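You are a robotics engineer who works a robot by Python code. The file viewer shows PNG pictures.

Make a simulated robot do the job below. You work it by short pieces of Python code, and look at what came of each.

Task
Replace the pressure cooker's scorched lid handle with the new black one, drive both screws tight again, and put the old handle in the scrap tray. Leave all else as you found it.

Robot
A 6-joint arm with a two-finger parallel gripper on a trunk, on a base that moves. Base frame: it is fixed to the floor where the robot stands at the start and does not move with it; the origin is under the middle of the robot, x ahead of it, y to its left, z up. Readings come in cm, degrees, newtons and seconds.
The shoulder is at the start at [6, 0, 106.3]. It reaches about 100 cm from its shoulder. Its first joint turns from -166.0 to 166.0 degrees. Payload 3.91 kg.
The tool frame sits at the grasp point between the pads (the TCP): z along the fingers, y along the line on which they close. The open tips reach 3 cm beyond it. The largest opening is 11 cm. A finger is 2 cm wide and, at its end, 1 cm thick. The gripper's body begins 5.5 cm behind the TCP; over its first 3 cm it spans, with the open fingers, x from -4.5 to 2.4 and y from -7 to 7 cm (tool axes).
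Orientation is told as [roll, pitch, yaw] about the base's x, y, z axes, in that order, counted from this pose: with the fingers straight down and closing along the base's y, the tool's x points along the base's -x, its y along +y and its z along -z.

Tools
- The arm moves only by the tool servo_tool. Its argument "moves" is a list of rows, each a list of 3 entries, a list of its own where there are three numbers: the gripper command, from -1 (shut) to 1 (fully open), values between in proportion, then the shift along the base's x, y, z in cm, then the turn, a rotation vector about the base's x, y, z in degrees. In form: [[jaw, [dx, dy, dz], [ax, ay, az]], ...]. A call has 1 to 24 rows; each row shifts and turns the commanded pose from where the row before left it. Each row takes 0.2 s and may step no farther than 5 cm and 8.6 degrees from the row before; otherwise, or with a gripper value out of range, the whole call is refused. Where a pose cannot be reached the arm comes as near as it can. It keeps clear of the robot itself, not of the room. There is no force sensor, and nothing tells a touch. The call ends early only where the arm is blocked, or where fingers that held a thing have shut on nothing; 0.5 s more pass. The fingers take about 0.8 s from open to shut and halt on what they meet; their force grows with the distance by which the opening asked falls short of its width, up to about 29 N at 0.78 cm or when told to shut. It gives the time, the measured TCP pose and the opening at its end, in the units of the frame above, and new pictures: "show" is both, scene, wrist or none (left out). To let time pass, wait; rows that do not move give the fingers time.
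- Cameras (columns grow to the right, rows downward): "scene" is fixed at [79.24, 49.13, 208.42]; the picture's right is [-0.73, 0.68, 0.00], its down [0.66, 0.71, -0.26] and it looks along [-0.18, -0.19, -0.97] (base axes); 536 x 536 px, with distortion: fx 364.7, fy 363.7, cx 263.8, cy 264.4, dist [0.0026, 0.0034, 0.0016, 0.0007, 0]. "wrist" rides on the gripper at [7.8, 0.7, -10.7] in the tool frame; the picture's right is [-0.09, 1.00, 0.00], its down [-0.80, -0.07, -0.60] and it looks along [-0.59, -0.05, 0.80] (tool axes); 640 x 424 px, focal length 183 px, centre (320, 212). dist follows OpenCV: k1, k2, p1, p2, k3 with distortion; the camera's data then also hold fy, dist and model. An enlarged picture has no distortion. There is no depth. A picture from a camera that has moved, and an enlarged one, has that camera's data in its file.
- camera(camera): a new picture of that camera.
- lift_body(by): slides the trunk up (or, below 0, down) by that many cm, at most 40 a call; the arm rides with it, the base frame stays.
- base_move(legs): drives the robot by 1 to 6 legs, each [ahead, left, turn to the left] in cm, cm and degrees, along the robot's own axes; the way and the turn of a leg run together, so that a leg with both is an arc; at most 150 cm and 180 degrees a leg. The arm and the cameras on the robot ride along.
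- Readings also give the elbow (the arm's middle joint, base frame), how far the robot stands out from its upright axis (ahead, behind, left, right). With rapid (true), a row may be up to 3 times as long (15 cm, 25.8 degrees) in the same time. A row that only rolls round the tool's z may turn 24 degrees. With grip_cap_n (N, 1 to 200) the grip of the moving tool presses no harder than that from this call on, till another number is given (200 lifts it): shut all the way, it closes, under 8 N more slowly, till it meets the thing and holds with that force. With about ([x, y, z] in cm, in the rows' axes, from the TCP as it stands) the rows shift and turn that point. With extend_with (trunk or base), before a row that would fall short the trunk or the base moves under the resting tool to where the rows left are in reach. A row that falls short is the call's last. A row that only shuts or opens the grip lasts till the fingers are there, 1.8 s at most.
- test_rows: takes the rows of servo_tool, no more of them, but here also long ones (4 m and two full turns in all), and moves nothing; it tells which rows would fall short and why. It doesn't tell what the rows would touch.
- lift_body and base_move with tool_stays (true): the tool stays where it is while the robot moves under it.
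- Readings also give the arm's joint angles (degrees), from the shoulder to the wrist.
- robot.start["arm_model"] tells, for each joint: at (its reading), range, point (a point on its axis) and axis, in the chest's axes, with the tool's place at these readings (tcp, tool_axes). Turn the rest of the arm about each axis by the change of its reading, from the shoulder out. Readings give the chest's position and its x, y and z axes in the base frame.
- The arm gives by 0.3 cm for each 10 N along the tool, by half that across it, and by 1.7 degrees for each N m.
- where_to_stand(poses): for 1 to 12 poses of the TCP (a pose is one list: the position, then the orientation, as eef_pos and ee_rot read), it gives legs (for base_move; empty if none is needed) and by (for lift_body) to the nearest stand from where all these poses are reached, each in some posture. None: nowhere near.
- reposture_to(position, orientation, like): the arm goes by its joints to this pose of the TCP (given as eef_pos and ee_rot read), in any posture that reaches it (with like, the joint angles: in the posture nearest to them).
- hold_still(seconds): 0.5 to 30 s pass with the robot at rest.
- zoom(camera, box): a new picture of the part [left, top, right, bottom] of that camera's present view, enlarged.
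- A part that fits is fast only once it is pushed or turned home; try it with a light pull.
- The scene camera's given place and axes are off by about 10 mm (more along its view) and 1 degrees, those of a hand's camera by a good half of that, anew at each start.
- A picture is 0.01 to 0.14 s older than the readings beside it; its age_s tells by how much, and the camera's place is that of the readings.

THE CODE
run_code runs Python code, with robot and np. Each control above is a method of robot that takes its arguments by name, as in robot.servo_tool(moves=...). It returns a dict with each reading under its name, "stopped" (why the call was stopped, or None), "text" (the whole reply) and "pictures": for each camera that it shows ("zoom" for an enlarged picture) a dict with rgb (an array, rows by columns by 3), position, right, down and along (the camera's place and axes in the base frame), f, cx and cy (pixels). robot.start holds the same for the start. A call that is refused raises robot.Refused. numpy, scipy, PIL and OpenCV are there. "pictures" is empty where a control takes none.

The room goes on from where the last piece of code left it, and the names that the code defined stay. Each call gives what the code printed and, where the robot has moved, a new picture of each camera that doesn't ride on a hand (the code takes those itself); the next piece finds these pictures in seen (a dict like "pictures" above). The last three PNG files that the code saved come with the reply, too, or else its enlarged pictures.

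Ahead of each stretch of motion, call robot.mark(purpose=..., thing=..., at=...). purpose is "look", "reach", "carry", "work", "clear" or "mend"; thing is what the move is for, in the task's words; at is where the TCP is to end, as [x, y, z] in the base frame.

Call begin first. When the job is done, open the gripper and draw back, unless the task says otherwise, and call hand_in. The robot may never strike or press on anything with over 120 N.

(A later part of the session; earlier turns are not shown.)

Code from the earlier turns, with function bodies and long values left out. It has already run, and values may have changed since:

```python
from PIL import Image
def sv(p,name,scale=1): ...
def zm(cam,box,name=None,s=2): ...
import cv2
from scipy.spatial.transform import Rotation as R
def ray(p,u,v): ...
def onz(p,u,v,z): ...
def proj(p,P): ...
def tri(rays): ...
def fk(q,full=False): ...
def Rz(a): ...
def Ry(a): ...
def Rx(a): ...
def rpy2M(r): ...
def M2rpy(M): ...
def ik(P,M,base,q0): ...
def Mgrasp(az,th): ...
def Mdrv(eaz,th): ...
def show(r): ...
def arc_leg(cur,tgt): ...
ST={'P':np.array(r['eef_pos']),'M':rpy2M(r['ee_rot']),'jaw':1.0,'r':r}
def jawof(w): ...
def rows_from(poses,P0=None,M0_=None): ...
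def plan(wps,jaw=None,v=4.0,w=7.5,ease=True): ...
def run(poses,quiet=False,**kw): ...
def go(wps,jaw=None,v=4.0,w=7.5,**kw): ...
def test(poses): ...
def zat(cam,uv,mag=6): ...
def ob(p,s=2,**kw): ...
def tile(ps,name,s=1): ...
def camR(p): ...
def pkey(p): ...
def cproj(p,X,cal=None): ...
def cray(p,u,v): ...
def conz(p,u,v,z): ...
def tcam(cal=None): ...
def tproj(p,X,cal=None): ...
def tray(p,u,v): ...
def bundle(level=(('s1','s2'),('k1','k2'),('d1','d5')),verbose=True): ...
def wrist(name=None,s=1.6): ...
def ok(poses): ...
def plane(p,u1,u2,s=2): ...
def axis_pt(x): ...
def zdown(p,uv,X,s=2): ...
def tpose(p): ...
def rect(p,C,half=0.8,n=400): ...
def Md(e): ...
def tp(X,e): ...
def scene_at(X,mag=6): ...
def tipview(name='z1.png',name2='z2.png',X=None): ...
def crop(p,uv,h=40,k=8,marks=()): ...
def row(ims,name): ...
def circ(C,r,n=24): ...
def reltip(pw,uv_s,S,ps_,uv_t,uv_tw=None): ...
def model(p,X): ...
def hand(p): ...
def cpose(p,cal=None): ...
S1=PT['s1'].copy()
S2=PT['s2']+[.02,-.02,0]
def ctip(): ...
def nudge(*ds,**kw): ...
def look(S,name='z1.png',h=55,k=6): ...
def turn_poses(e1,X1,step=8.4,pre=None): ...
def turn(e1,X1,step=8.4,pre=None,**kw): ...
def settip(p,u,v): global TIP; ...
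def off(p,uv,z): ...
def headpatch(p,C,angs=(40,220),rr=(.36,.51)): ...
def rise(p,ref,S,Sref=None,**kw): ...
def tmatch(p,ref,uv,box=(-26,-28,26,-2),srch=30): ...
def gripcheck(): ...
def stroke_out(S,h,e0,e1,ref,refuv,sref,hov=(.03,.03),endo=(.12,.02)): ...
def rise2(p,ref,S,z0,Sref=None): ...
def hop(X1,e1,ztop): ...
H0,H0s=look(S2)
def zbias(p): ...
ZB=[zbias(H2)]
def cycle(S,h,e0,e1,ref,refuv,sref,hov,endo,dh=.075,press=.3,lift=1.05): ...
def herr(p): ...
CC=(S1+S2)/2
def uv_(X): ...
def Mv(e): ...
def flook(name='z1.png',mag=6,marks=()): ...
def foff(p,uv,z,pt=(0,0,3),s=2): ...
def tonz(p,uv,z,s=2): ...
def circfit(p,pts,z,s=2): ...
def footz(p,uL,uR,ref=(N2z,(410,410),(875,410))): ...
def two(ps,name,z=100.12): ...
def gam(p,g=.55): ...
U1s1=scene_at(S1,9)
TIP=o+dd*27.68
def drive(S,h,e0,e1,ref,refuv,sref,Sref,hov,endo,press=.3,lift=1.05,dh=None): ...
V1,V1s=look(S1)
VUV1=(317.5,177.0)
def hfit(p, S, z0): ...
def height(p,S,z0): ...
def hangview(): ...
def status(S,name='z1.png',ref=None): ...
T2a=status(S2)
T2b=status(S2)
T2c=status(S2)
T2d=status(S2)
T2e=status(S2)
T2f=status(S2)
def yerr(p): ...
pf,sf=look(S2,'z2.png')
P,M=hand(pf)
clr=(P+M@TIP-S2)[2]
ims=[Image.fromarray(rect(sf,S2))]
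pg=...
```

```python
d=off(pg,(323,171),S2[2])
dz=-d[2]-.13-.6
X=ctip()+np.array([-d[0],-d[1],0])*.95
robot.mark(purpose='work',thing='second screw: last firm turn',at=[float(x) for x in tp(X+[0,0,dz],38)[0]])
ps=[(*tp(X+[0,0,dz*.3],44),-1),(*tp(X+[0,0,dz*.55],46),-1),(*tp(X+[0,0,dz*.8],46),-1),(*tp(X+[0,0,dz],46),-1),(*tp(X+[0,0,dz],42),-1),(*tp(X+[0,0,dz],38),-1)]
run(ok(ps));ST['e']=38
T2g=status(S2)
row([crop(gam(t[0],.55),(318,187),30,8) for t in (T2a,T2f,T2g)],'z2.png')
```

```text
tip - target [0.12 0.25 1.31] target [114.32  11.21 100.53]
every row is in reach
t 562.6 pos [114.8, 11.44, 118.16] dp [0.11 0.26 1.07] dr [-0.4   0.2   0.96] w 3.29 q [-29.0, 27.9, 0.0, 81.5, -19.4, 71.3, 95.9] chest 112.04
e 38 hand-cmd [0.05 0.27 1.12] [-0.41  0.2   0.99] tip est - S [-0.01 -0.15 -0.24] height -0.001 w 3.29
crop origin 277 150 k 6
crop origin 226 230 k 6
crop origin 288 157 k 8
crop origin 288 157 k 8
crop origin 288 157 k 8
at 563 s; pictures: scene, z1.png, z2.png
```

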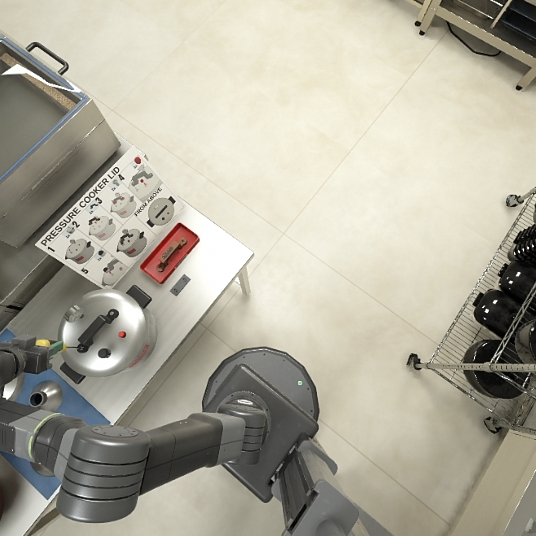

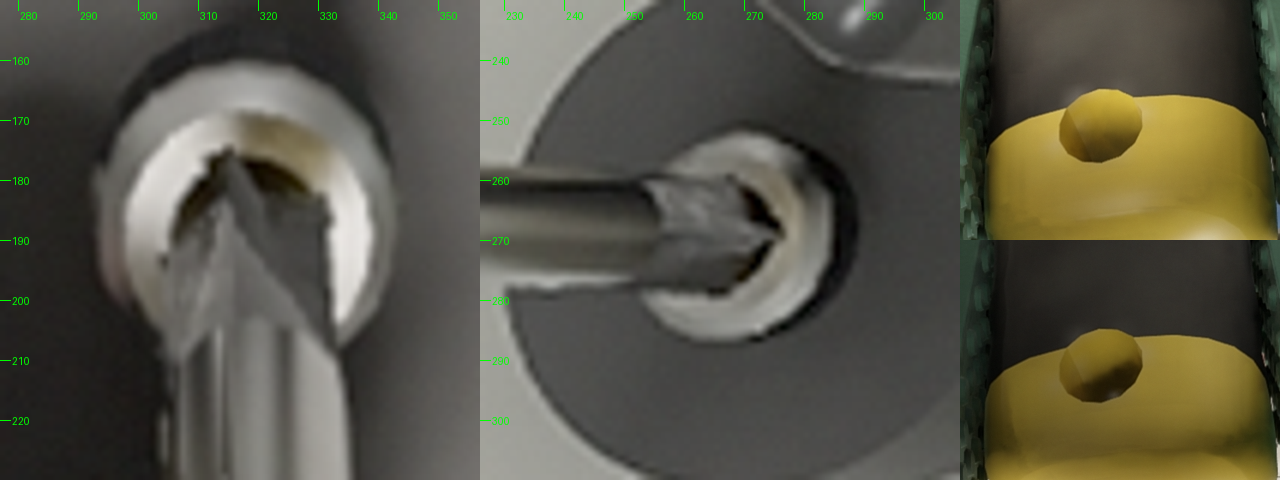

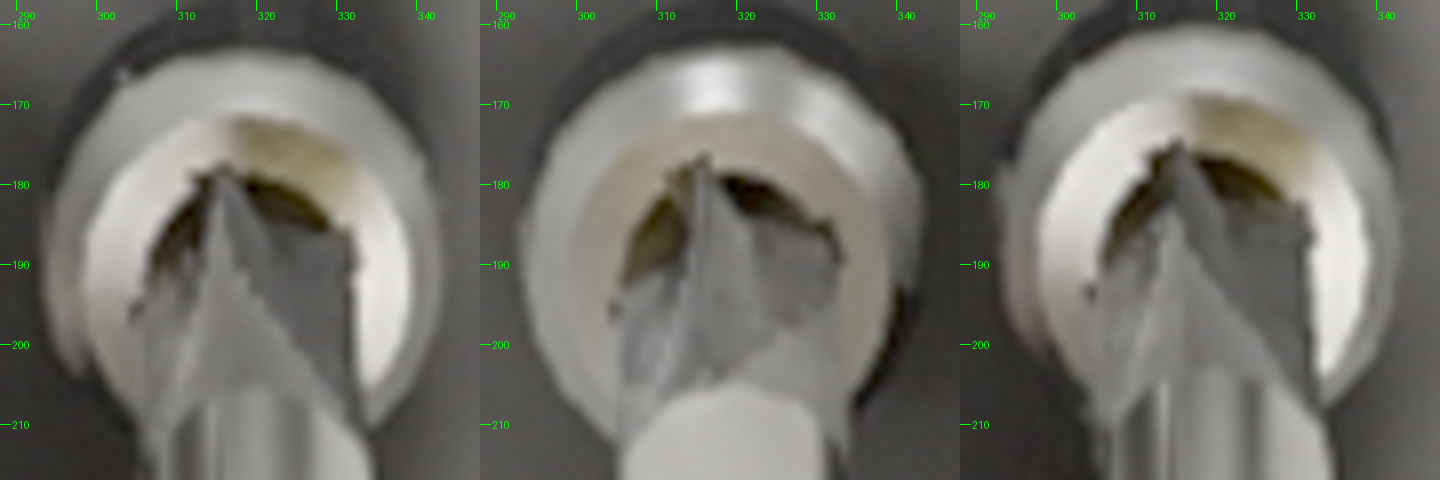

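```python
turn(30,ctip()+[0,.05,0])
T2h=status(S2)
row([crop(gam(t[0],.55),(318,187),30,8) for t in (T2f,T2g,T2h)],'z2.png')
row([crop(gam(t[1],.55),cproj(t[1],S2),30,8) for t in (T2f,T2g,T2h)],'z3.png')
```

```text
every row is in reach
t 563.3 pos [114.79, 11.46, 118.16] dp [0.08 0.27 1.07] dr [-0.58  0.24  1.32] w 3.29 q [-29.0, 28.8, 0.0, 80.0, -18.9, 73.9, 103.0] chest 112.04
e 30 hand-cmd [0.01 0.31 1.15] [-0.61  0.18  1.34] tip est - S [-0.05 -0.13 -0.21] height 0.002 w 3.29
crop origin 277 150 k 6
crop origin 226 230 k 6
crop origin 288 157 k 8
crop origin 288 157 k 8
crop origin 288 157 k 8
crop origin 236 240 k 8
crop origin 236 240 k 8
crop origin 236 240 k 8
at 563 s; pictures: scene, z1.png, z2.png, z3.png
```

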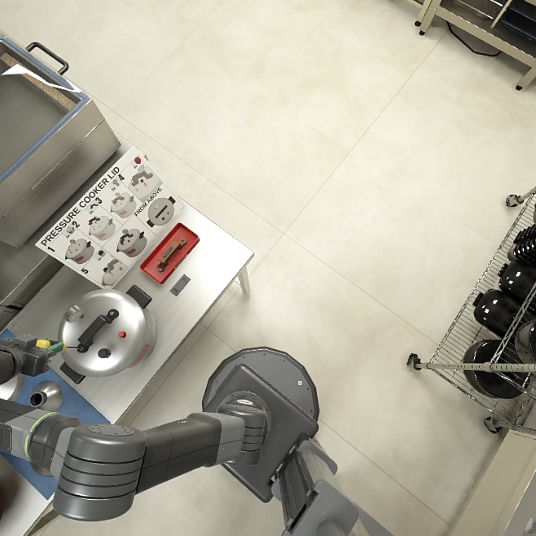

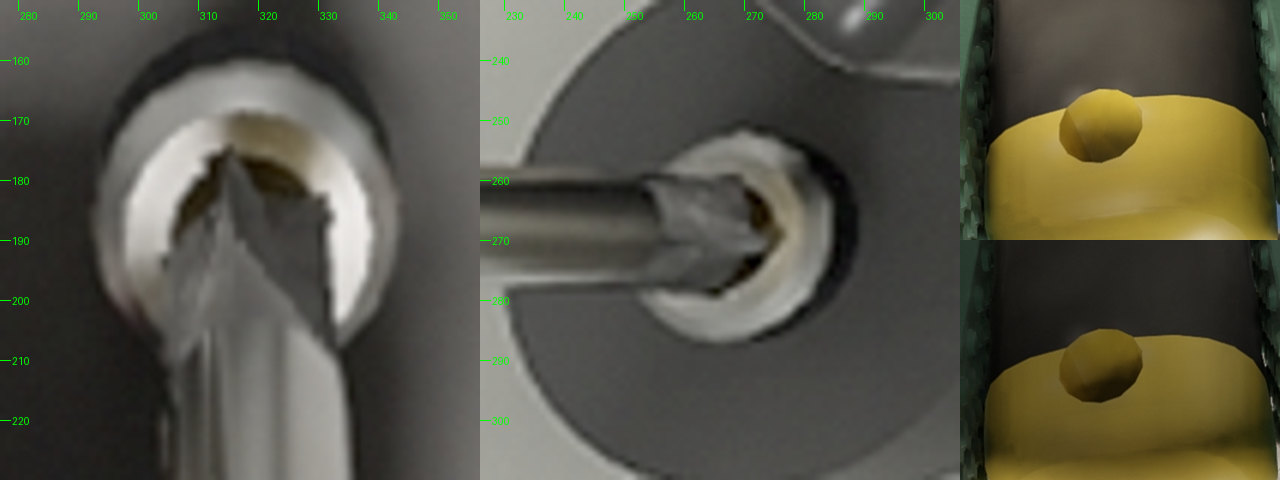

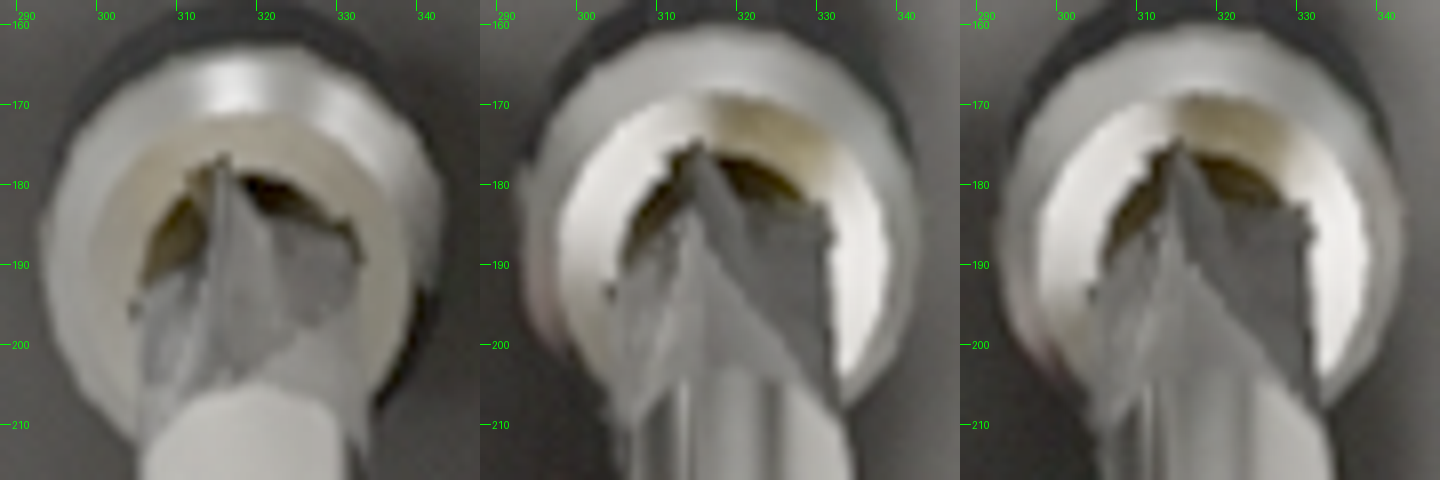

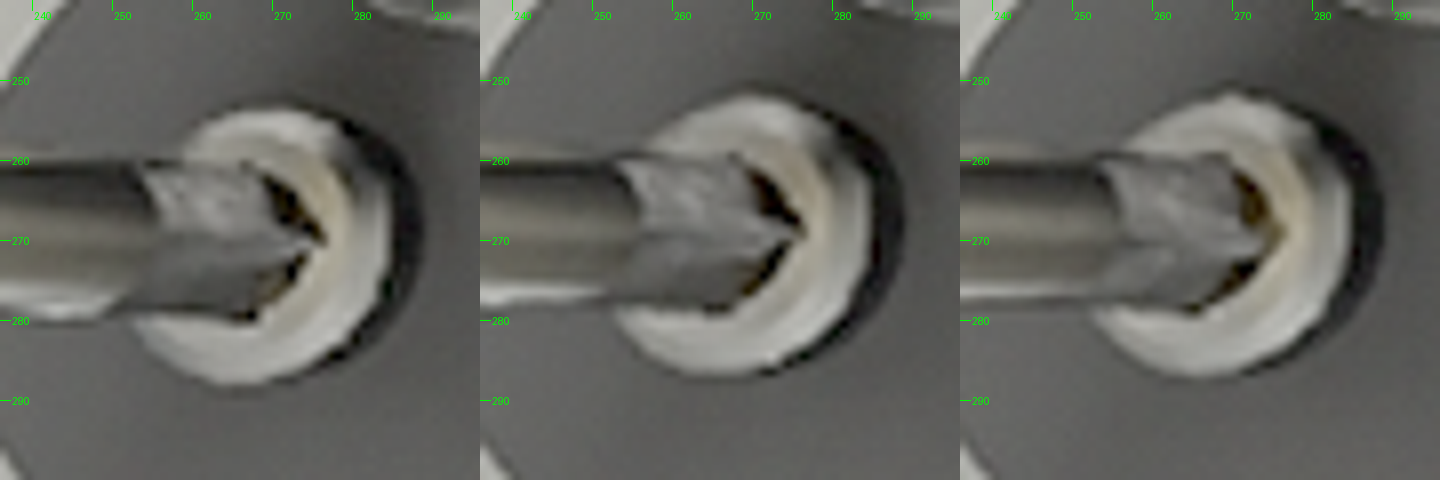

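```python
seenid=set()
def scan(name,v,depth=0):
    if isinstance(v,dict):
        if 'rgb' in v and 'Mc' in v:
            if id(v) in seenid or v.get('cam')!='wrist': return
            seenid.add(id(v))
            try:
                a,b,c=yerr(v)
                if min(np.linalg.norm(c-S1),np.linalg.norm(c-S2))<1.6: print(name,'e',a[2],'err',b,'tip-S',np.round(c-(S1 if c[0]<108 else S2),2),'S1' if c[0]<108 else 'S2')
            except Exception as ex: pass
        elif depth<2:
            for k,x in v.items(): scan(f'{name}[{k}]',x,depth+1)
    elif isinstance(v,(list,tuple)) and depth<2 and len(v)<50:
        for i,x in enumerate(v): scan(f'{name}[{i}]',x,depth+1)
for k,v in list(globals().items()):
    if not k.startswith('__'): scan(k,v)
```

```text
E1 e -4.06 err [-0.51  0.02 -0.06] tip-S [ 0.2  -0.21  1.33] S1
E2 e -4.06 err [-0.51  0.02 -0.06] tip-S [ 0.2  -0.21  1.33] S1
F1 e -4.12 err [-0.61  0.18 -0.12] tip-S [ 0.17 -0.03 -0.19] S1
F2 e 62.08 err [-0.94  0.16  0.08] tip-S [ 0.17  0.06 -0.14] S1
F3 e -88.09 err [-0.21 -0.12 -0.09] tip-S [-0.03 -0.17 -0.08] S1
F4 e -88.03 err [ 0.06  0.27 -0.03] tip-S [-0.22  0.04  0.66] S1
F5 e 1.89 err [-0.01  0.23 -0.11] tip-S [ 0.17 -0.07  0.51] S1
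F6 e -88.22 err [-0.04 -0.07 -0.22] tip-S [-0.11 -0.15 -0.01] S1
F7 e -88.15 err [ 0.12  0.29 -0.15] tip-S [-0.34 -0.03  0.48] S1
F8[0] e 1.74 err [-0.26 -0.04 -0.26] tip-S [ 0.03 -0.13  0.49] S1
F8[2] e -88.43 err [ 0.07 -0.04 -0.43] tip-S [-0.11  0.    0.06] S1
F9 e -87.91 err [0.3  0.3  0.09] tip-S [-0.18  0.08  0.56] S1
F10[0] e 1.78 err [-0.19  0.32 -0.22] tip-S [ 0.01 -0.21  0.54] S1
F10[2] e -88.29 err [ 0.02  0.05 -0.29] tip-S [-0.08 -0.08  0.19] S1
F11 e -88.31 err [ 0.05  0.2  -0.31] tip-S [-0.16 -0.04  0.72] S1
F12[0] e 2.01 err [-0.13  0.31  0.01] tip-S [-0.08 -0.17  0.49] S1
F12[2] e -88.29 err [ 0.2   0.11 -0.29] tip-S [-0.04  0.    0.23] S1
F13 e -88.26 err [ 0.27  0.22 -0.26] tip-S [-0.21  0.03  0.63] S1
F14[0] e 1.84 err [-0.18  0.19 -0.17] tip-S [-0.03 -0.15  0.85] S1
F14[2] e -88.33 err [-0.06  0.17 -0.33] tip-S [0.03 0.07 0.33] S1
F15 e -88.22 err [ 0.09  0.33 -0.22] tip-S [-0.08 -0.03  0.86] S1
F16[0] e 1.64 err [-0.31  0.16 -0.36] tip-S [-0.1  -0.16  0.81] S1
F16[2] e -88.21 err [ 0.22  0.17 -0.21] tip-S [-0.05  0.16  0.47] S1
F17 e -88.2 err [ 0.37  0.46 -0.2 ] tip-S [-0.22  0.12  0.8 ] S1
H0 e -4.1 err [-0.24  0.04 -0.1 ] tip-S [-0.09 -0.26  0.54] S2
H1 e -94.07 err [-0.5   0.12 -0.07] tip-S [-0.09  0.16  0.01] S2
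H2 e -93.97 err [0.14 0.44 0.03] tip-S [-0.13  0.38  0.39] S2
C_[0][p] e -4.09 err [-0.24  0.15 -0.09] tip-S [-0.27 -0.05  0.66] S2
C_[0][p2] e -94.23 err [ 0.13  0.26 -0.23] tip-S [-0.17  0.21  0.16] S2
C_[0][p3] e -94.13 err [ 0.39  0.4  -0.14] tip-S [-0.14  0.34  0.81] S2
C_[1][p] e -3.79 err [-0.05  0.19  0.21] tip-S [-0.35  0.03  0.88] S2
C_[1][p2] e -94.26 err [ 0.18  0.11 -0.26] tip-S [0.   0.13 0.25] S2
C_[1][p3] e -94.23 err [ 0.21  0.35 -0.23] tip-S [-0.08  0.45  0.87] S2
C_[2][p] e -4.18 err [-0.45  0.22 -0.18] tip-S [-0.25 -0.14  0.86] S2
C_[2][p2] e -94.27 err [-0.04  0.2  -0.28] tip-S [-0.07  0.24  0.19] S2
C_[2][p3] e -94.21 err [ 0.31  0.76 -0.21] tip-S [-0.26  0.39  0.99] S2
C_[3][p] e -3.7 err [-0.07  0.26  0.29] tip-S [-0.08  0.01  0.88] S2
C_[3][p2] e -94.13 err [ 0.26  0.24 -0.13] tip-S [-0.1   0.2   0.37] S2
C_[3][p3] e -94.21 err [ 0.21  0.78 -0.21] tip-S [-0.31  0.24  1.07] S2
C_[4][p] e -4.03 err [-0.25 -0.05 -0.03] tip-S [-0.13 -0.16  1.09] S2
C_[4][p2] e -94.29 err [ 0.02  0.46 -0.3 ] tip-S [-0.09  0.09  0.5 ] S2
C_[4][p3] e -94.15 err [ 0.45  0.75 -0.16] tip-S [-0.25  0.5   1.06] S2
C_[5][p] e -4.23 err [-0.18  0.23 -0.23] tip-S [-0.21 -0.11  1.09] S2
C_[5][p2] e -94.21 err [ 0.17  0.27 -0.22] tip-S [-0.13  0.03  0.47] S2
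C_[5][p3] e -94.2 err [ 0.29  0.45 -0.21] tip-S [-0.09  0.23  1.14] S2
H3 e -4.09 err [-0.24  0.15 -0.09] tip-S [-0.27 -0.05  0.66] S2
V0 e -95.89 err [0.3  0.47 0.11] tip-S [0.06 0.21 0.95] S1
D_[0][p] e -95.89 err [0.3  0.47 0.11] tip-S [0.06 0.21 0.95] S1
D_[0][p2] e -5.99 err [-0.2   0.34  0.01] tip-S [-0.04  0.03  0.25] S1
D_[0][p3] e -5.82 err [-0.09 -0.19  0.18] tip-S [0.09 0.16 1.  ] S1
D_[1][p] e -138.78 err [0.63 0.11 0.22] tip-S [0.1  0.13 0.88] S1
D_[1][p2] e -48.48 err [0.3  0.26 0.52] tip-S [-0.12  0.07  0.03] S1
D_[1][p3] e -48.85 err [-0.23  0.35  0.15] tip-S [-0.04 -0.14  1.02] S1
D_[2][p] e -138.68 err [0.35 0.45 0.32] tip-S [0.12 0.1  0.46] S1
D_[2][p2] e -48.52 err [0.13 0.4  0.48] tip-S [ 0.03  0.11 -0.04] S1
D_[2][p3] e -48.89 err [0.07 0.4  0.11] tip-S [-0.06  0.11  0.89] S1
D_[3][p] e -139.06 err [ 0.26  0.36 -0.06] tip-S [ 0.1  -0.01  0.65] S1
D_[3][p2] e -48.4 err [0.25 0.32 0.6 ] tip-S [-0.09  0.08 -0.07] S1
D_[3][p3] e -48.55 err [0.13 0.36 0.45] tip-S [ 0.02 -0.01  0.59] S1
g_ e -5.82 err [-0.09 -0.19  0.18] tip-S [0.09 0.16 1.  ] S1
V1 e -139.11 err [ 0.21  0.26 -0.12] tip-S [0.05 0.11 0.98] S1
V2 e 86.43 err [-0.81 -0.13  0.43] tip-S [ 0.12 -0.17  0.15] S1
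V3 e -48.99 err [-0.01  0.25  0.01] tip-S [-0.    0.1   0.03] S1
X0 e -102.99 err [0.11 0.21 0.01] tip-S [0.12 0.18 1.07] S2
E_[0][p] e -102.99 err [0.11 0.21 0.01] tip-S [0.12 0.18 1.07] S2
E_[0][p2] e -12.73 err [-0.58  0.18  0.27] tip-S [-0.04 -0.11  0.23] S2
E_[0][p3] e -12.73 err [-0.3   0.21  0.27] tip-S [-0.05 -0.05  1.23] S2
E_[1][p] e -103.01 err [ 0.19  0.37 -0.01] tip-S [0.03 0.06 1.11] S2
E_[1][p2] e -12.42 err [-0.49 -0.01  0.58] tip-S [ 0.01 -0.03  0.12] S2
E_[1][p3] e -12.98 err [-0.09  0.06  0.02] tip-S [0.06 0.2  0.73] S2
E_[2][p] e -102.84 err [0.2  0.65 0.15] tip-S [-0.05  0.11  0.82] S2
E_[2][p2] e -12.58 err [-0.79 -0.12  0.42] tip-S [ 0.01 -0.09 -0.  ] S2
E_[2][p3] e -12.57 err [-0.3   0.01  0.43] tip-S [0.04 0.1  0.74] S2
E_[3][p] e -102.69 err [0.39 0.31 0.31] tip-S [0.09 0.19 0.77] S2
E_[3][p2] e -12.78 err [-0.73  0.19  0.22] tip-S [ 0.   -0.02  0.04] S2
E_[3][p3] e -12.82 err [-0.42  0.14  0.18] tip-S [0.13 0.06 0.65] S2
E_[4][p] e -102.56 err [0.36 0.7  0.44] tip-S [-0.13  0.03  0.59] S2
E_[4][p2] e -12.66 err [-0.48  0.16  0.34] tip-S [ 0.05  0.09 -0.04] S2
E_[4][p3] e -12.6 err [-0.1  -0.07  0.4 ] tip-S [0.07 0.24 0.64] S2
E_[5][p] e -103.17 err [ 0.49  0.3  -0.18] tip-S [0.04 0.2  0.47] S2
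E_[5][p2] e -12.57 err [-0.11 -0.06  0.43] tip-S [ 0.    0.09 -0.11] S2
g6 e -12.57 err [-0.11 -0.06  0.43] tip-S [ 0.    0.09 -0.11] S2
Y0 e 167.3 err [ 0.35 -0.03  0.3 ] tip-S [0.13 0.15 0.7 ] S2
HV0 e 167.3 err [ 0.35 -0.03  0.3 ] tip-S [0.13 0.15 0.7 ] S2
Y1[0] e 72.13 err [-0.77 -0.1   0.13] tip-S [ 0.05  0.   -0.12] S2
Y1[2] e 72.13 err [-0.77 -0.1   0.13] tip-S [ 0.05  0.   -0.12] S2
T2a[0] e 42.3 err [-1.02  0.02  0.3 ] tip-S [ 0.  -0.1 -0.2] S2
T2a[2] e 42.3 err [-1.02  0.02  0.3 ] tip-S [ 0.  -0.1 -0.2] S2
T2b[0] e 17.4 err [-0.52  0.01  0.4 ] tip-S [-0.01  0.   -0.11] S2
T2b[2] e 17.4 err [-0.52  0.01  0.4 ] tip-S [-0.01  0.   -0.11] S2
T2c[0] e -3.53 err [-0.49  0.22  0.47] tip-S [-0.05 -0.01 -0.15] S2
T2c[2] e -3.53 err [-0.49  0.22  0.47] tip-S [-0.05 -0.01 -0.15] S2
T2d[0] e -24.63 err [-0.44  0.01  0.37] tip-S [-0.01  0.03 -0.09] S2
T2d[2] e -24.63 err [-0.44  0.01  0.37] tip-S [-0.01  0.03 -0.09] S2
T2e[0] e -44.23 err [-0.4   0.03  0.77] tip-S [-0.07  0.09 -0.13] S2
T2e[2] e -44.23 err [-0.4   0.03  0.77] tip-S [-0.07  0.09 -0.13] S2
T2f[0] e -47.86 err [-0.31  0.11  1.14] tip-S [ 0.02  0.05 -0.23] S2
T2f[2] e -47.86 err [-0.31  0.11  1.14] tip-S [ 0.02  0.05 -0.23] S2
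pf e -49.09 err [-0.24  0.17 -0.09] tip-S [-0.06  0.12  1.34] S2
pg e 41.85 err [-0.01 -0.03 -0.15] tip-S [0.04 0.19 1.31] S2
T2g[0] e 38.99 err [-0.41  0.2   0.99] tip-S [-0.01 -0.15 -0.23] S2
T2g[2] e 38.99 err [-0.41  0.2   0.99] tip-S [-0.01 -0.15 -0.23] S2
T2h[0] e 31.34 err [-0.61  0.18  1.34] tip-S [-0.05 -0.13 -0.2 ] S2
T2h[2] e 31.34 err [-0.61  0.18  1.34] tip-S [-0.05 -0.13 -0.2 ] S2
at 563 s; pictures: none, as the robot has not moved
```

```python
K0=scene_at(CC,4)
turn(20,ctip())
T2i=status(S2)
K1=scene_at(CC,4)
row([crop(gam(t[0],.55),(318,187),30,8) for t in (T2g,T2h,T2i)],'z2.png')
row([crop(gam(t[1],.55),cproj(t[1],S2),30,8) for t in (T2g,T2h,T2i)],'z3.png')
def shift(a,b,X,h=14):
    u,v=[int(round(x)) for x in cproj(a,X)]
    T=cv2.resize(a['rgb'][v-h:v+h,u-h:u+h],None,fx=5,fy=5,interpolation=cv2.INTER_CUBIC);I=cv2.resize(b['rgb'][v-h-14:v+h+14,u-h-14:u+h+14],None,fx=5,fy=5,interpolation=cv2.INTER_CUBIC)
    _,s,_,l=cv2.minMaxLoc(cv2.matchTemplate(I,T,cv2.TM_CCOEFF_NORMED));return np.array(l)/5-14,round(s,2)
print('S1 shift',shift(K0,K1,S1),'button',shift(K0,K1,[103.57,15.85,100.88],22))
```

```text
every row is in reach
t 564.3 pos [114.79, 11.27, 118.18] dp [0.05 0.14 1.09] dr [-0.23  0.34  1.43] w 3.29 q [-28.7, 30.5, 0.0, 77.4, -17.9, 78.0, 111.5] chest 112.03
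e 20 hand-cmd [0.01 0.22 1.15] [-0.24  0.26  1.37] tip est - S [-0.08 -0.1  -0.2 ] height -0.004 w 3.29
crop origin 277 150 k 6
crop origin 226 230 k 6
crop origin 288 157 k 8
crop origin 288 157 k 8
crop origin 288 157 k 8
crop origin 236 240 k 8
crop origin 236 240 k 8
crop origin 236 240 k 8
S1 shift (array([0., 0.]), 0.99) button (array([0., 0.]), 1.0)
at 564 s; pictures: scene, z1.png, z2.png, z3.png
```

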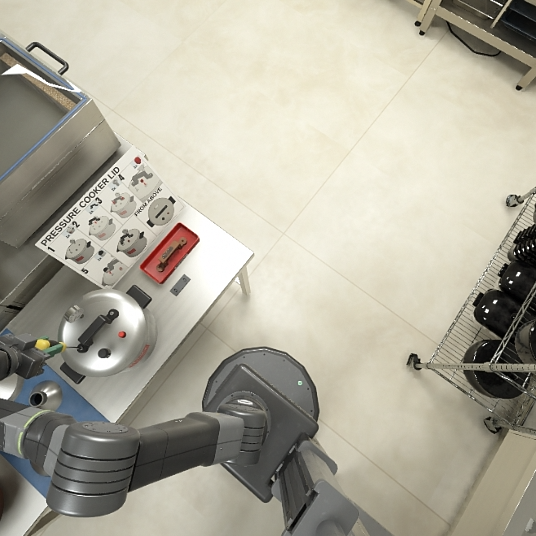

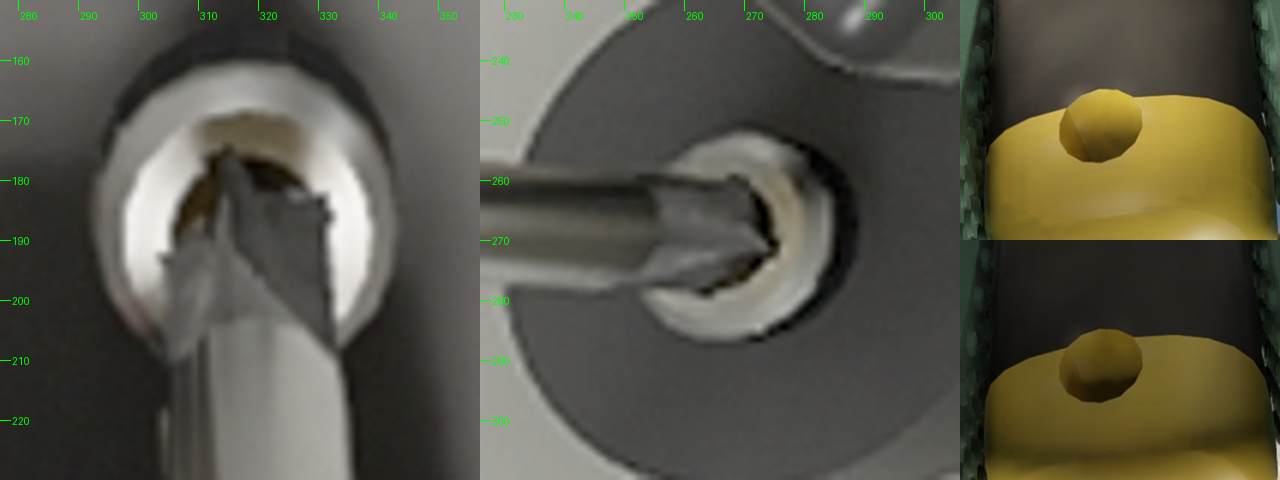

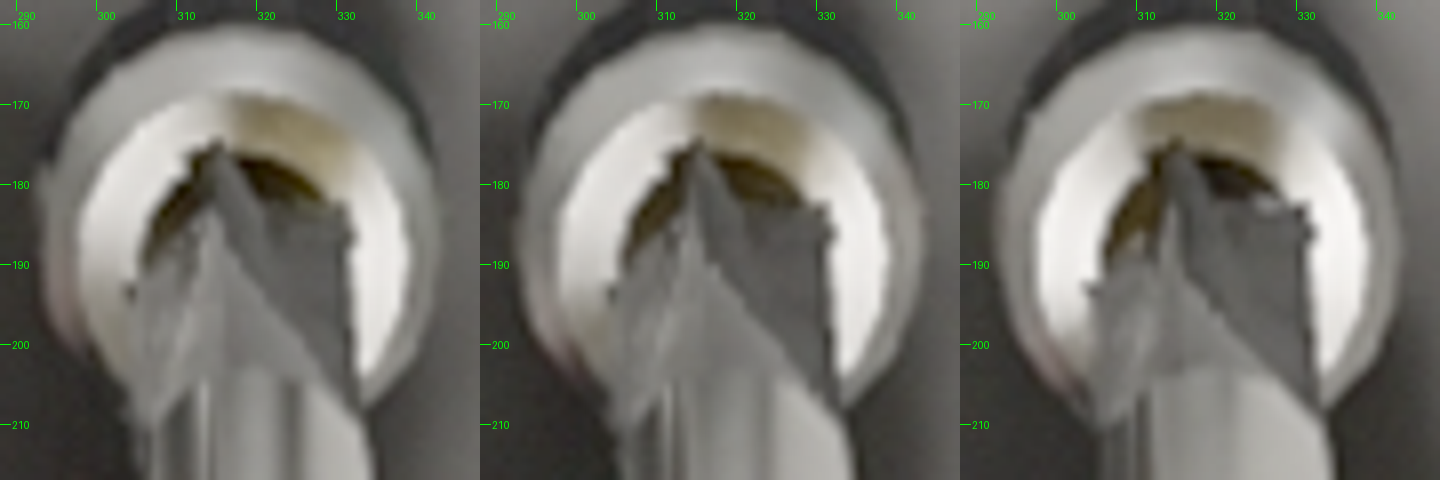

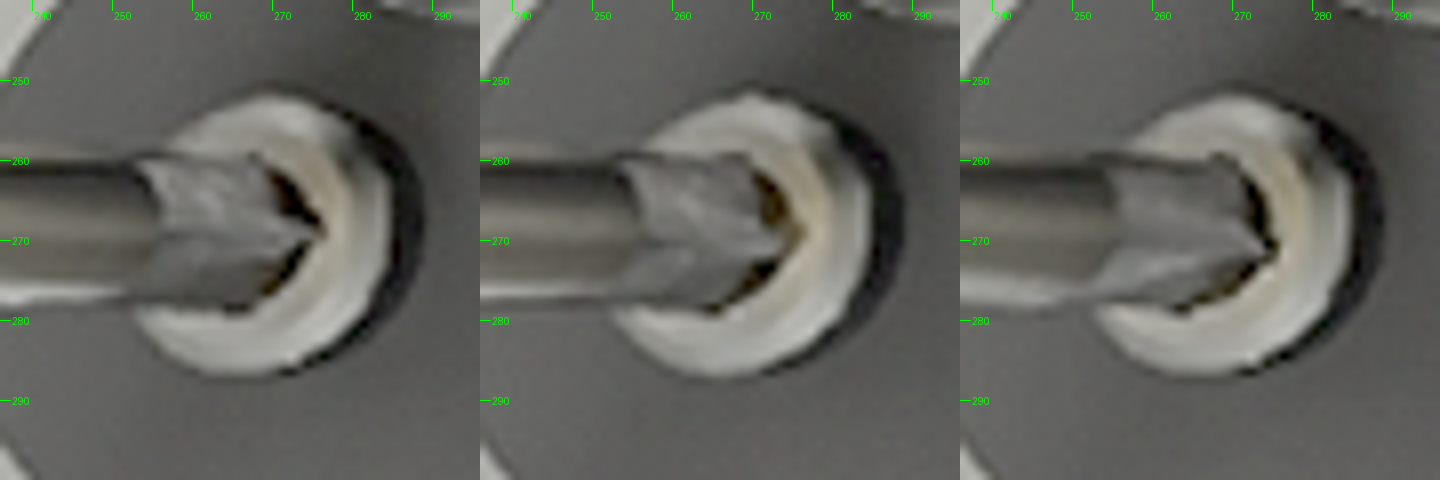

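```python
turn(6,ctip())
T2j=status(S2)
K1=scene_at(CC,4)
row([crop(gam(t[0],.55),(318,187),30,8) for t in (T2h,T2i,T2j)],'z2.png')
row([crop(gam(t[1],.55),cproj(t[1],S2),30,8) for t in (T2h,T2i,T2j)],'z3.png')
print('S1 shift',shift(K0,K1,S1),'button',shift(K0,K1,[103.57,15.85,100.88],22))
```

```text
every row is in reach
t 565.2 pos [114.82, 11.23, 118.18] dp [0.07 0.19 1.09] dr [-0.34  0.46  2.09] w 3.29 q [-28.2, 32.2, 0.0, 74.5, -16.2, 82.7, 123.0] chest 112.03
e 6 hand-cmd [0.04 0.25 1.11] [-0.3   0.43  2.12] tip est - S [-0.11 -0.1  -0.24] height 0.004 w 3.29
crop origin 277 150 k 6
crop origin 226 230 k 6
crop origin 288 157 k 8
crop origin 288 157 k 8
crop origin 288 157 k 8
crop origin 236 240 k 8
crop origin 236 240 k 8
crop origin 236 240 k 8
S1 shift (array([0., 0.]), 0.99) button (array([0., 0.]), 1.0)
at 565 s; pictures: scene, z1.png, z2.png, z3.png
```

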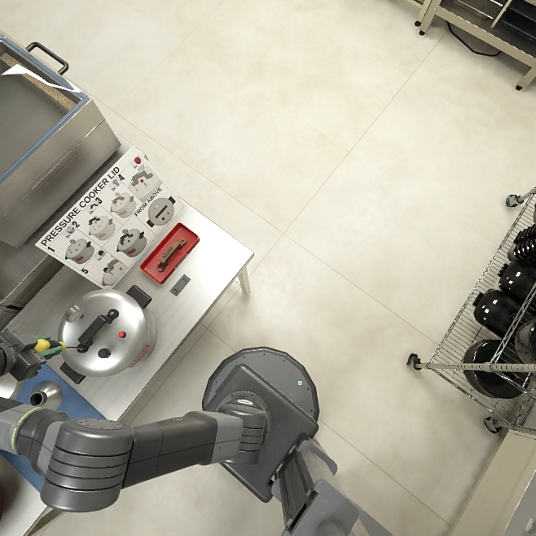

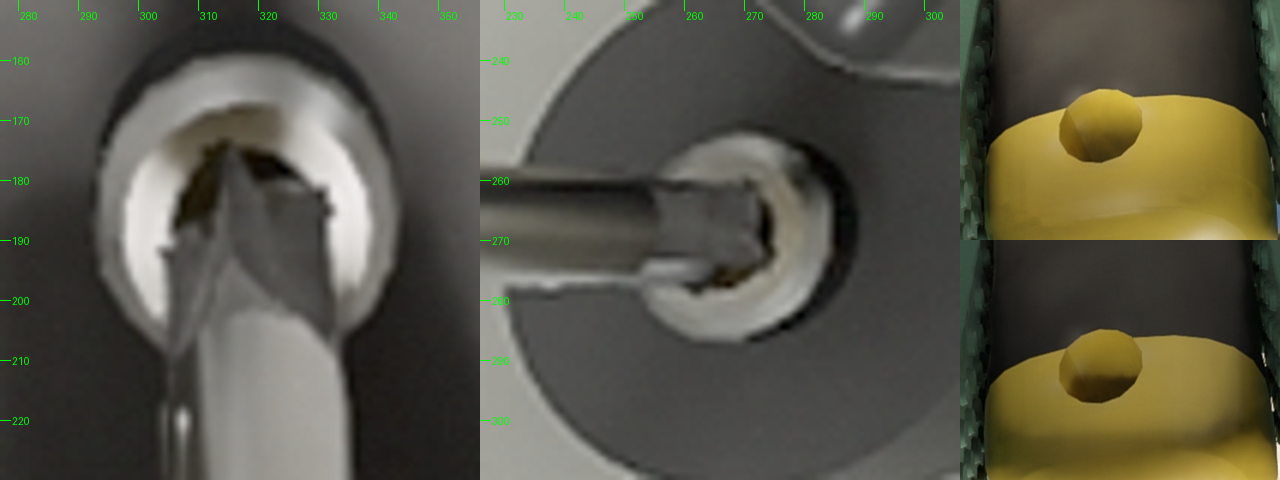

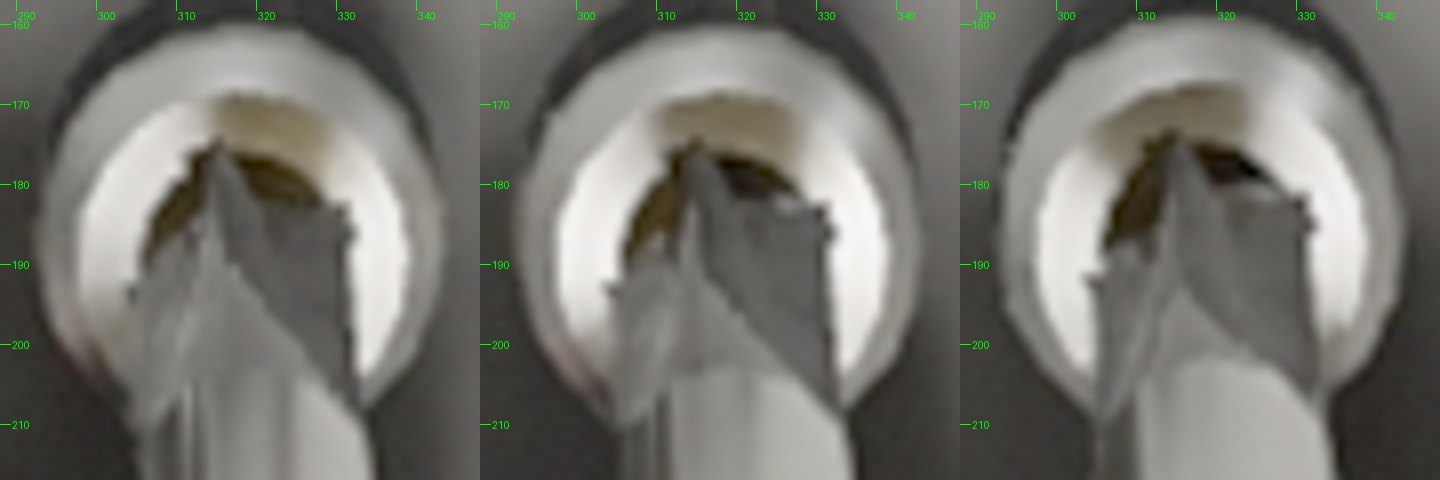

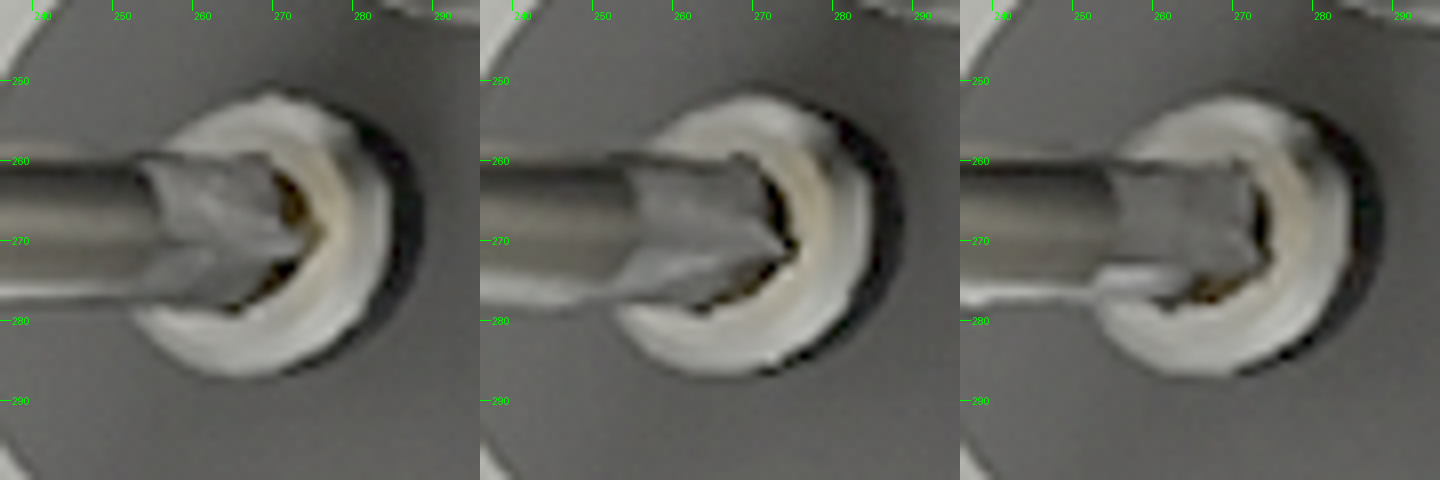

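```python
X=ctip()
robot.mark(purpose='clear',thing='screwdriver tip out of the second screw',at=[float(x) for x in tp(X+[0,0,1.9],10.5)[0]])
run(ok([(*tp(X,10.5),-1),(*tp(X+[0,0,.5],10.5),-1),(*tp(X+[0,0,1.1],10.5),-1),(*tp(X+[0,0,1.9],10.5),-1)]));ST['e']=10.5
pf2,sf2=look(S2,'z2.png');ZB.append(zbias(pf2));print(ZB[-3:])
row([Image.fromarray(rect(sf,S2)),Image.fromarray(rect(sf2,S2)),Image.fromarray(rect(H0s,S2))],'z1.png')
row([crop(gam(q,.6),(318,195),30,8) for q in (pf,pg,pf2)],'z3.png')
print('height',height(sf,S2,0),height(sf2,S2,0))
```

```text
every row is in reach
t 566.3 pos [114.58, 11.42, 119.66] dp [-0.17  0.35  0.67] dr [-0.28 -0.05  0.09] w 3.29 q [-28.1, 31.0, 0.0, 73.9, -16.2, 83.5, 120.1] chest 112.05
hand-cmd [-0.12  0.35  0.67] [-0.27 -0.    0.01] tip est - S [-0.13  0.03  1.22] tip cmd - S [-0.01 -0.24  0.54]
crop origin 261 135 k 6
crop origin 211 215 k 6
[np.float64(0.6573553832359806), np.float64(0.6282867131073715), np.float64(0.6749499987173664)]
crop origin 288 165 k 8
crop origin 288 165 k 8
crop origin 288 165 k 8
height 0.002 0.011
at 566 s; pictures: scene, z2.png, z1.png, z3.png
```

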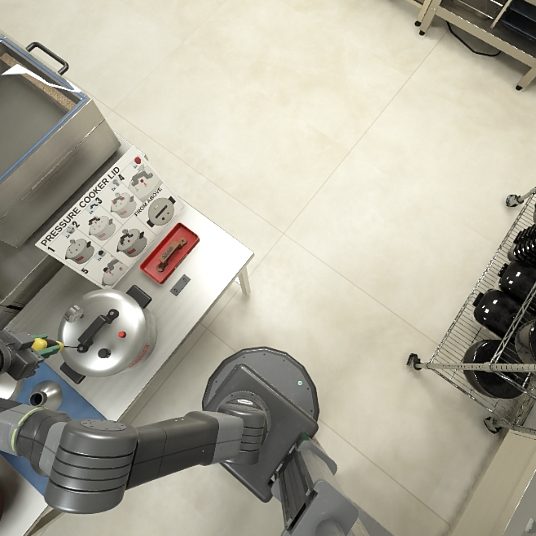

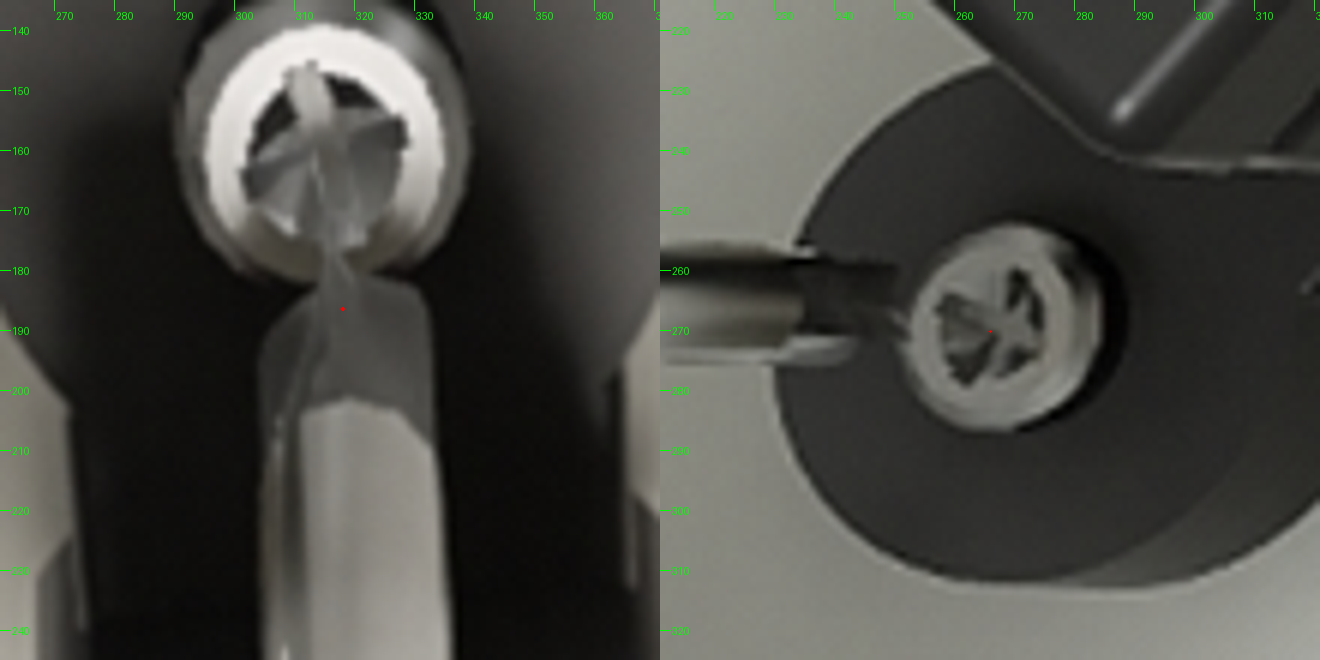

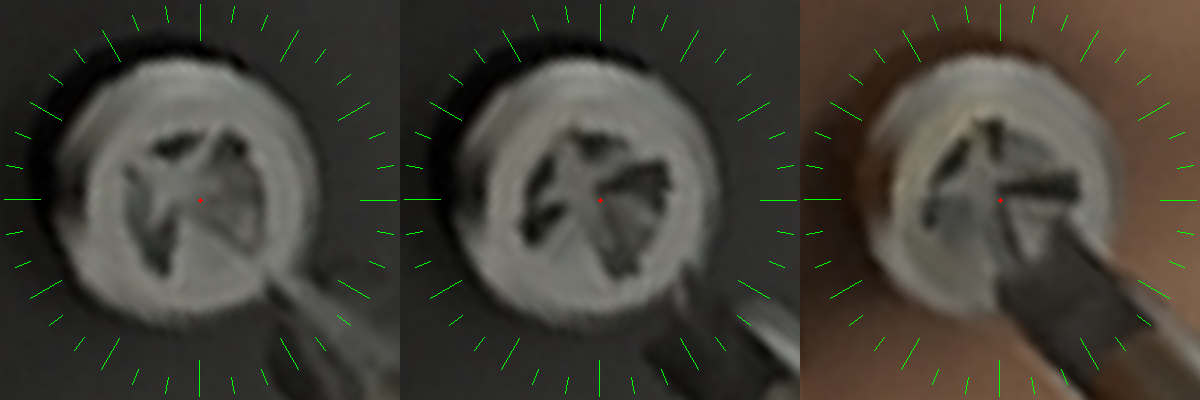

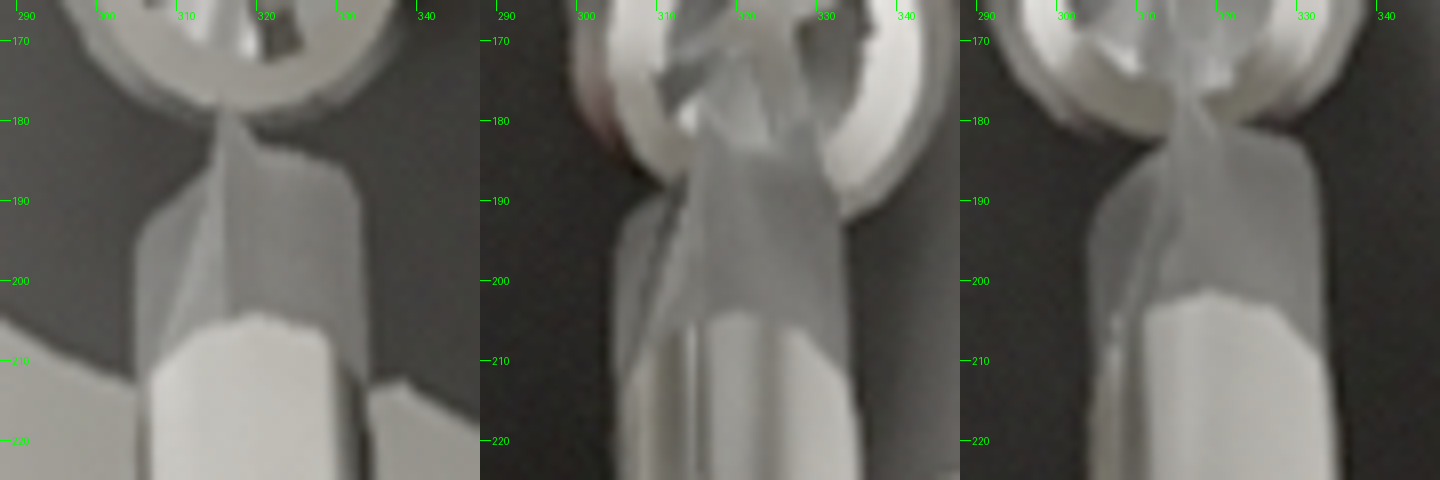

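```python
settip(pf2,317.9,183.3)
X1=S1+[.15,-.1,.115+.7-ZB[-1]]
robot.mark(purpose='reach',thing='first screw, with the screwdriver',at=[float(x) for x in tp(X1,221)[0]])
hop(X1,221,105.4)
p,s=look(S1,'z1.png');ZB.append(zbias(p));print(ZB[-1])
uv,sc=tmatch(p,V1,VUV1,box=(-22,-32,22,-2));print(uv,sc)
d=off(p,uv,S1[2]+.115)
print('height',height(s,S1,.115))
Image.fromarray(rect(s,S1+[0,0,.115])).save('z2.png')
```

```text
TIP [ 5.21 -0.03 17.16]
every row is in reach
t 569.6 pos [107.48, 10.35, 124.03] dp [-0.15  0.12  0.69] dr [ 0.28 -0.28  0.02] w 3.29 q [-12.9, 16.9, 0.0, 82.5, 3.1, 62.9, -8.3] chest 112.07
t 573.2 pos [101.84, 9.02, 119.22] dp [-0.04  0.18  0.61] dr [0.49 0.16 0.25] w 3.29 q [-0.6, 31.3, 0.0, 68.3, 15.3, 90.4, -122.3] chest 112.07
hand-cmd [-0.08  0.22  0.65] [0.52 0.09 0.22] tip est - S [0.04 0.29 0.8 ] tip cmd - S [ 0.15 -0.1   0.14]
crop origin 261 135 k 6
crop origin 214 212 k 6
0.6545574862952463
[309.25 167.25] 0.9619044065475464
tip - target [-0.08  0.16  0.68] target [102.1    9.25 100.65]
height 0.107
at 573 s; pictures: scene, z1.png, z2.png
```

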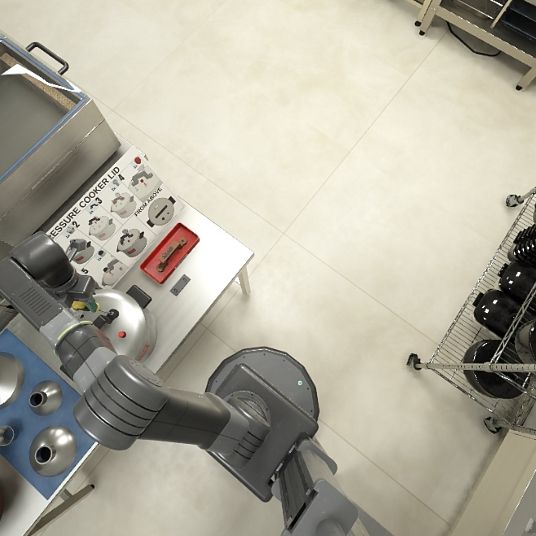

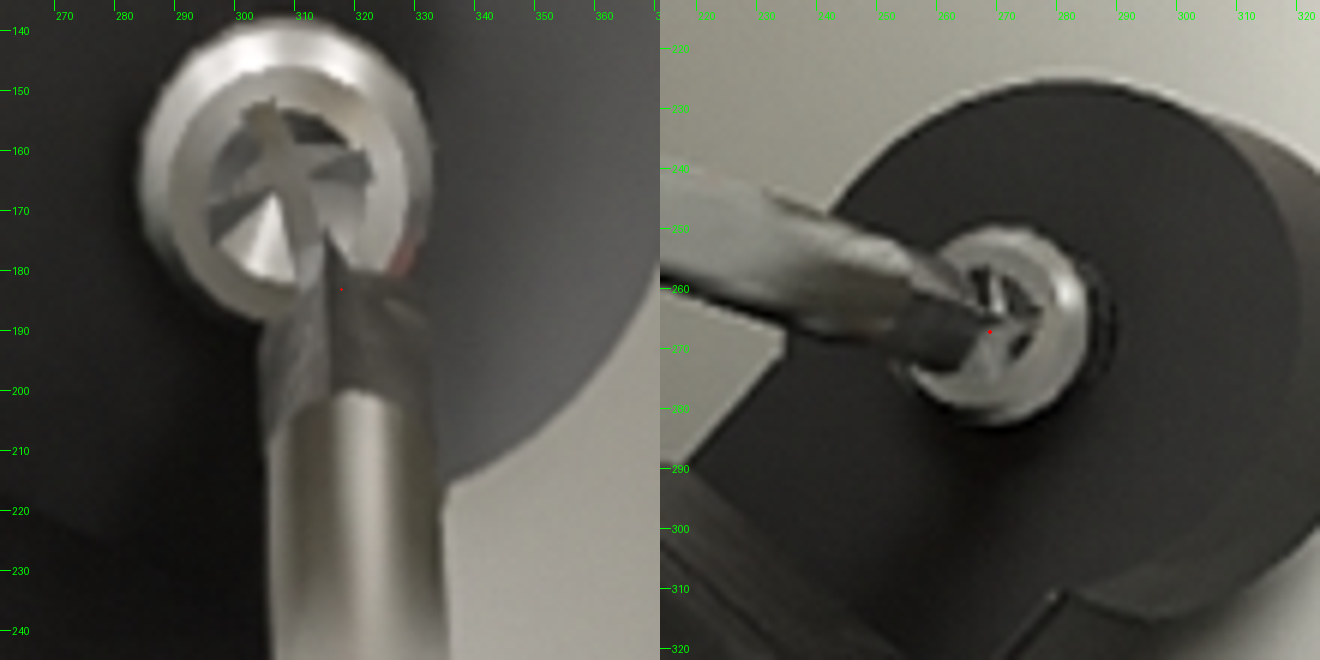

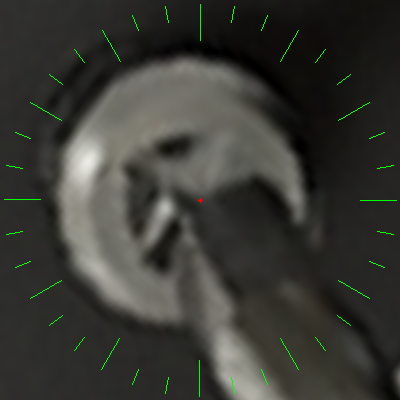

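```python
robot.mark(purpose='work',thing='first screw: drive in and tighten',at=[float(x) for x in tp(S1,-49)[0]])
G1=drive(S1,.115,221,-49,V1,VUV1,U1s1,S1+[0,0,.47],(.22,-.25),(.04,-.13),press=.5,lift=1.15)
print('height',height(G1['s2'],S1,.04),height(G1['s3'],S1,.04))
```

```text
hand-cmd [-0.08  0.22  0.65] [0.52 0.09 0.22] tip est - S [0.04 0.29 0.8 ] tip cmd - S [ 0.15 -0.1   0.14]
crop origin 261 135 k 6
crop origin 214 212 k 6
screw px [309.25 167.25] 0.9490907788276672
tip - target [-0.08  0.16  0.68] target [102.1    9.25 100.65]
every row is in reach
hand-cmd [-0.18  0.18  1.14] [-0.1  -0.04  0.56] tip est - S [-0.13  0.02 -0.09] tip cmd - S [ 0.04 -0.13 -1.24]
crop origin 261 135 k 6
crop origin 214 212 k 6
HEIGHT ([0.009, 0.019], np.float64(0.927))
hand-cmd [-0.1   0.32  0.69] [0.05 0.38 0.49] tip est - S [-0.18  0.2   0.6 ] tip cmd - S [ 0.04 -0.13 -0.09]
crop origin 261 135 k 6
crop origin 214 212 k 6
free ([0.011, 0.019], np.float64(0.954)) ZB [0.65 0.69]
height 0.039 0.038
at 582 s; pictures: scene, z1.png, z2.png, z3.png
```

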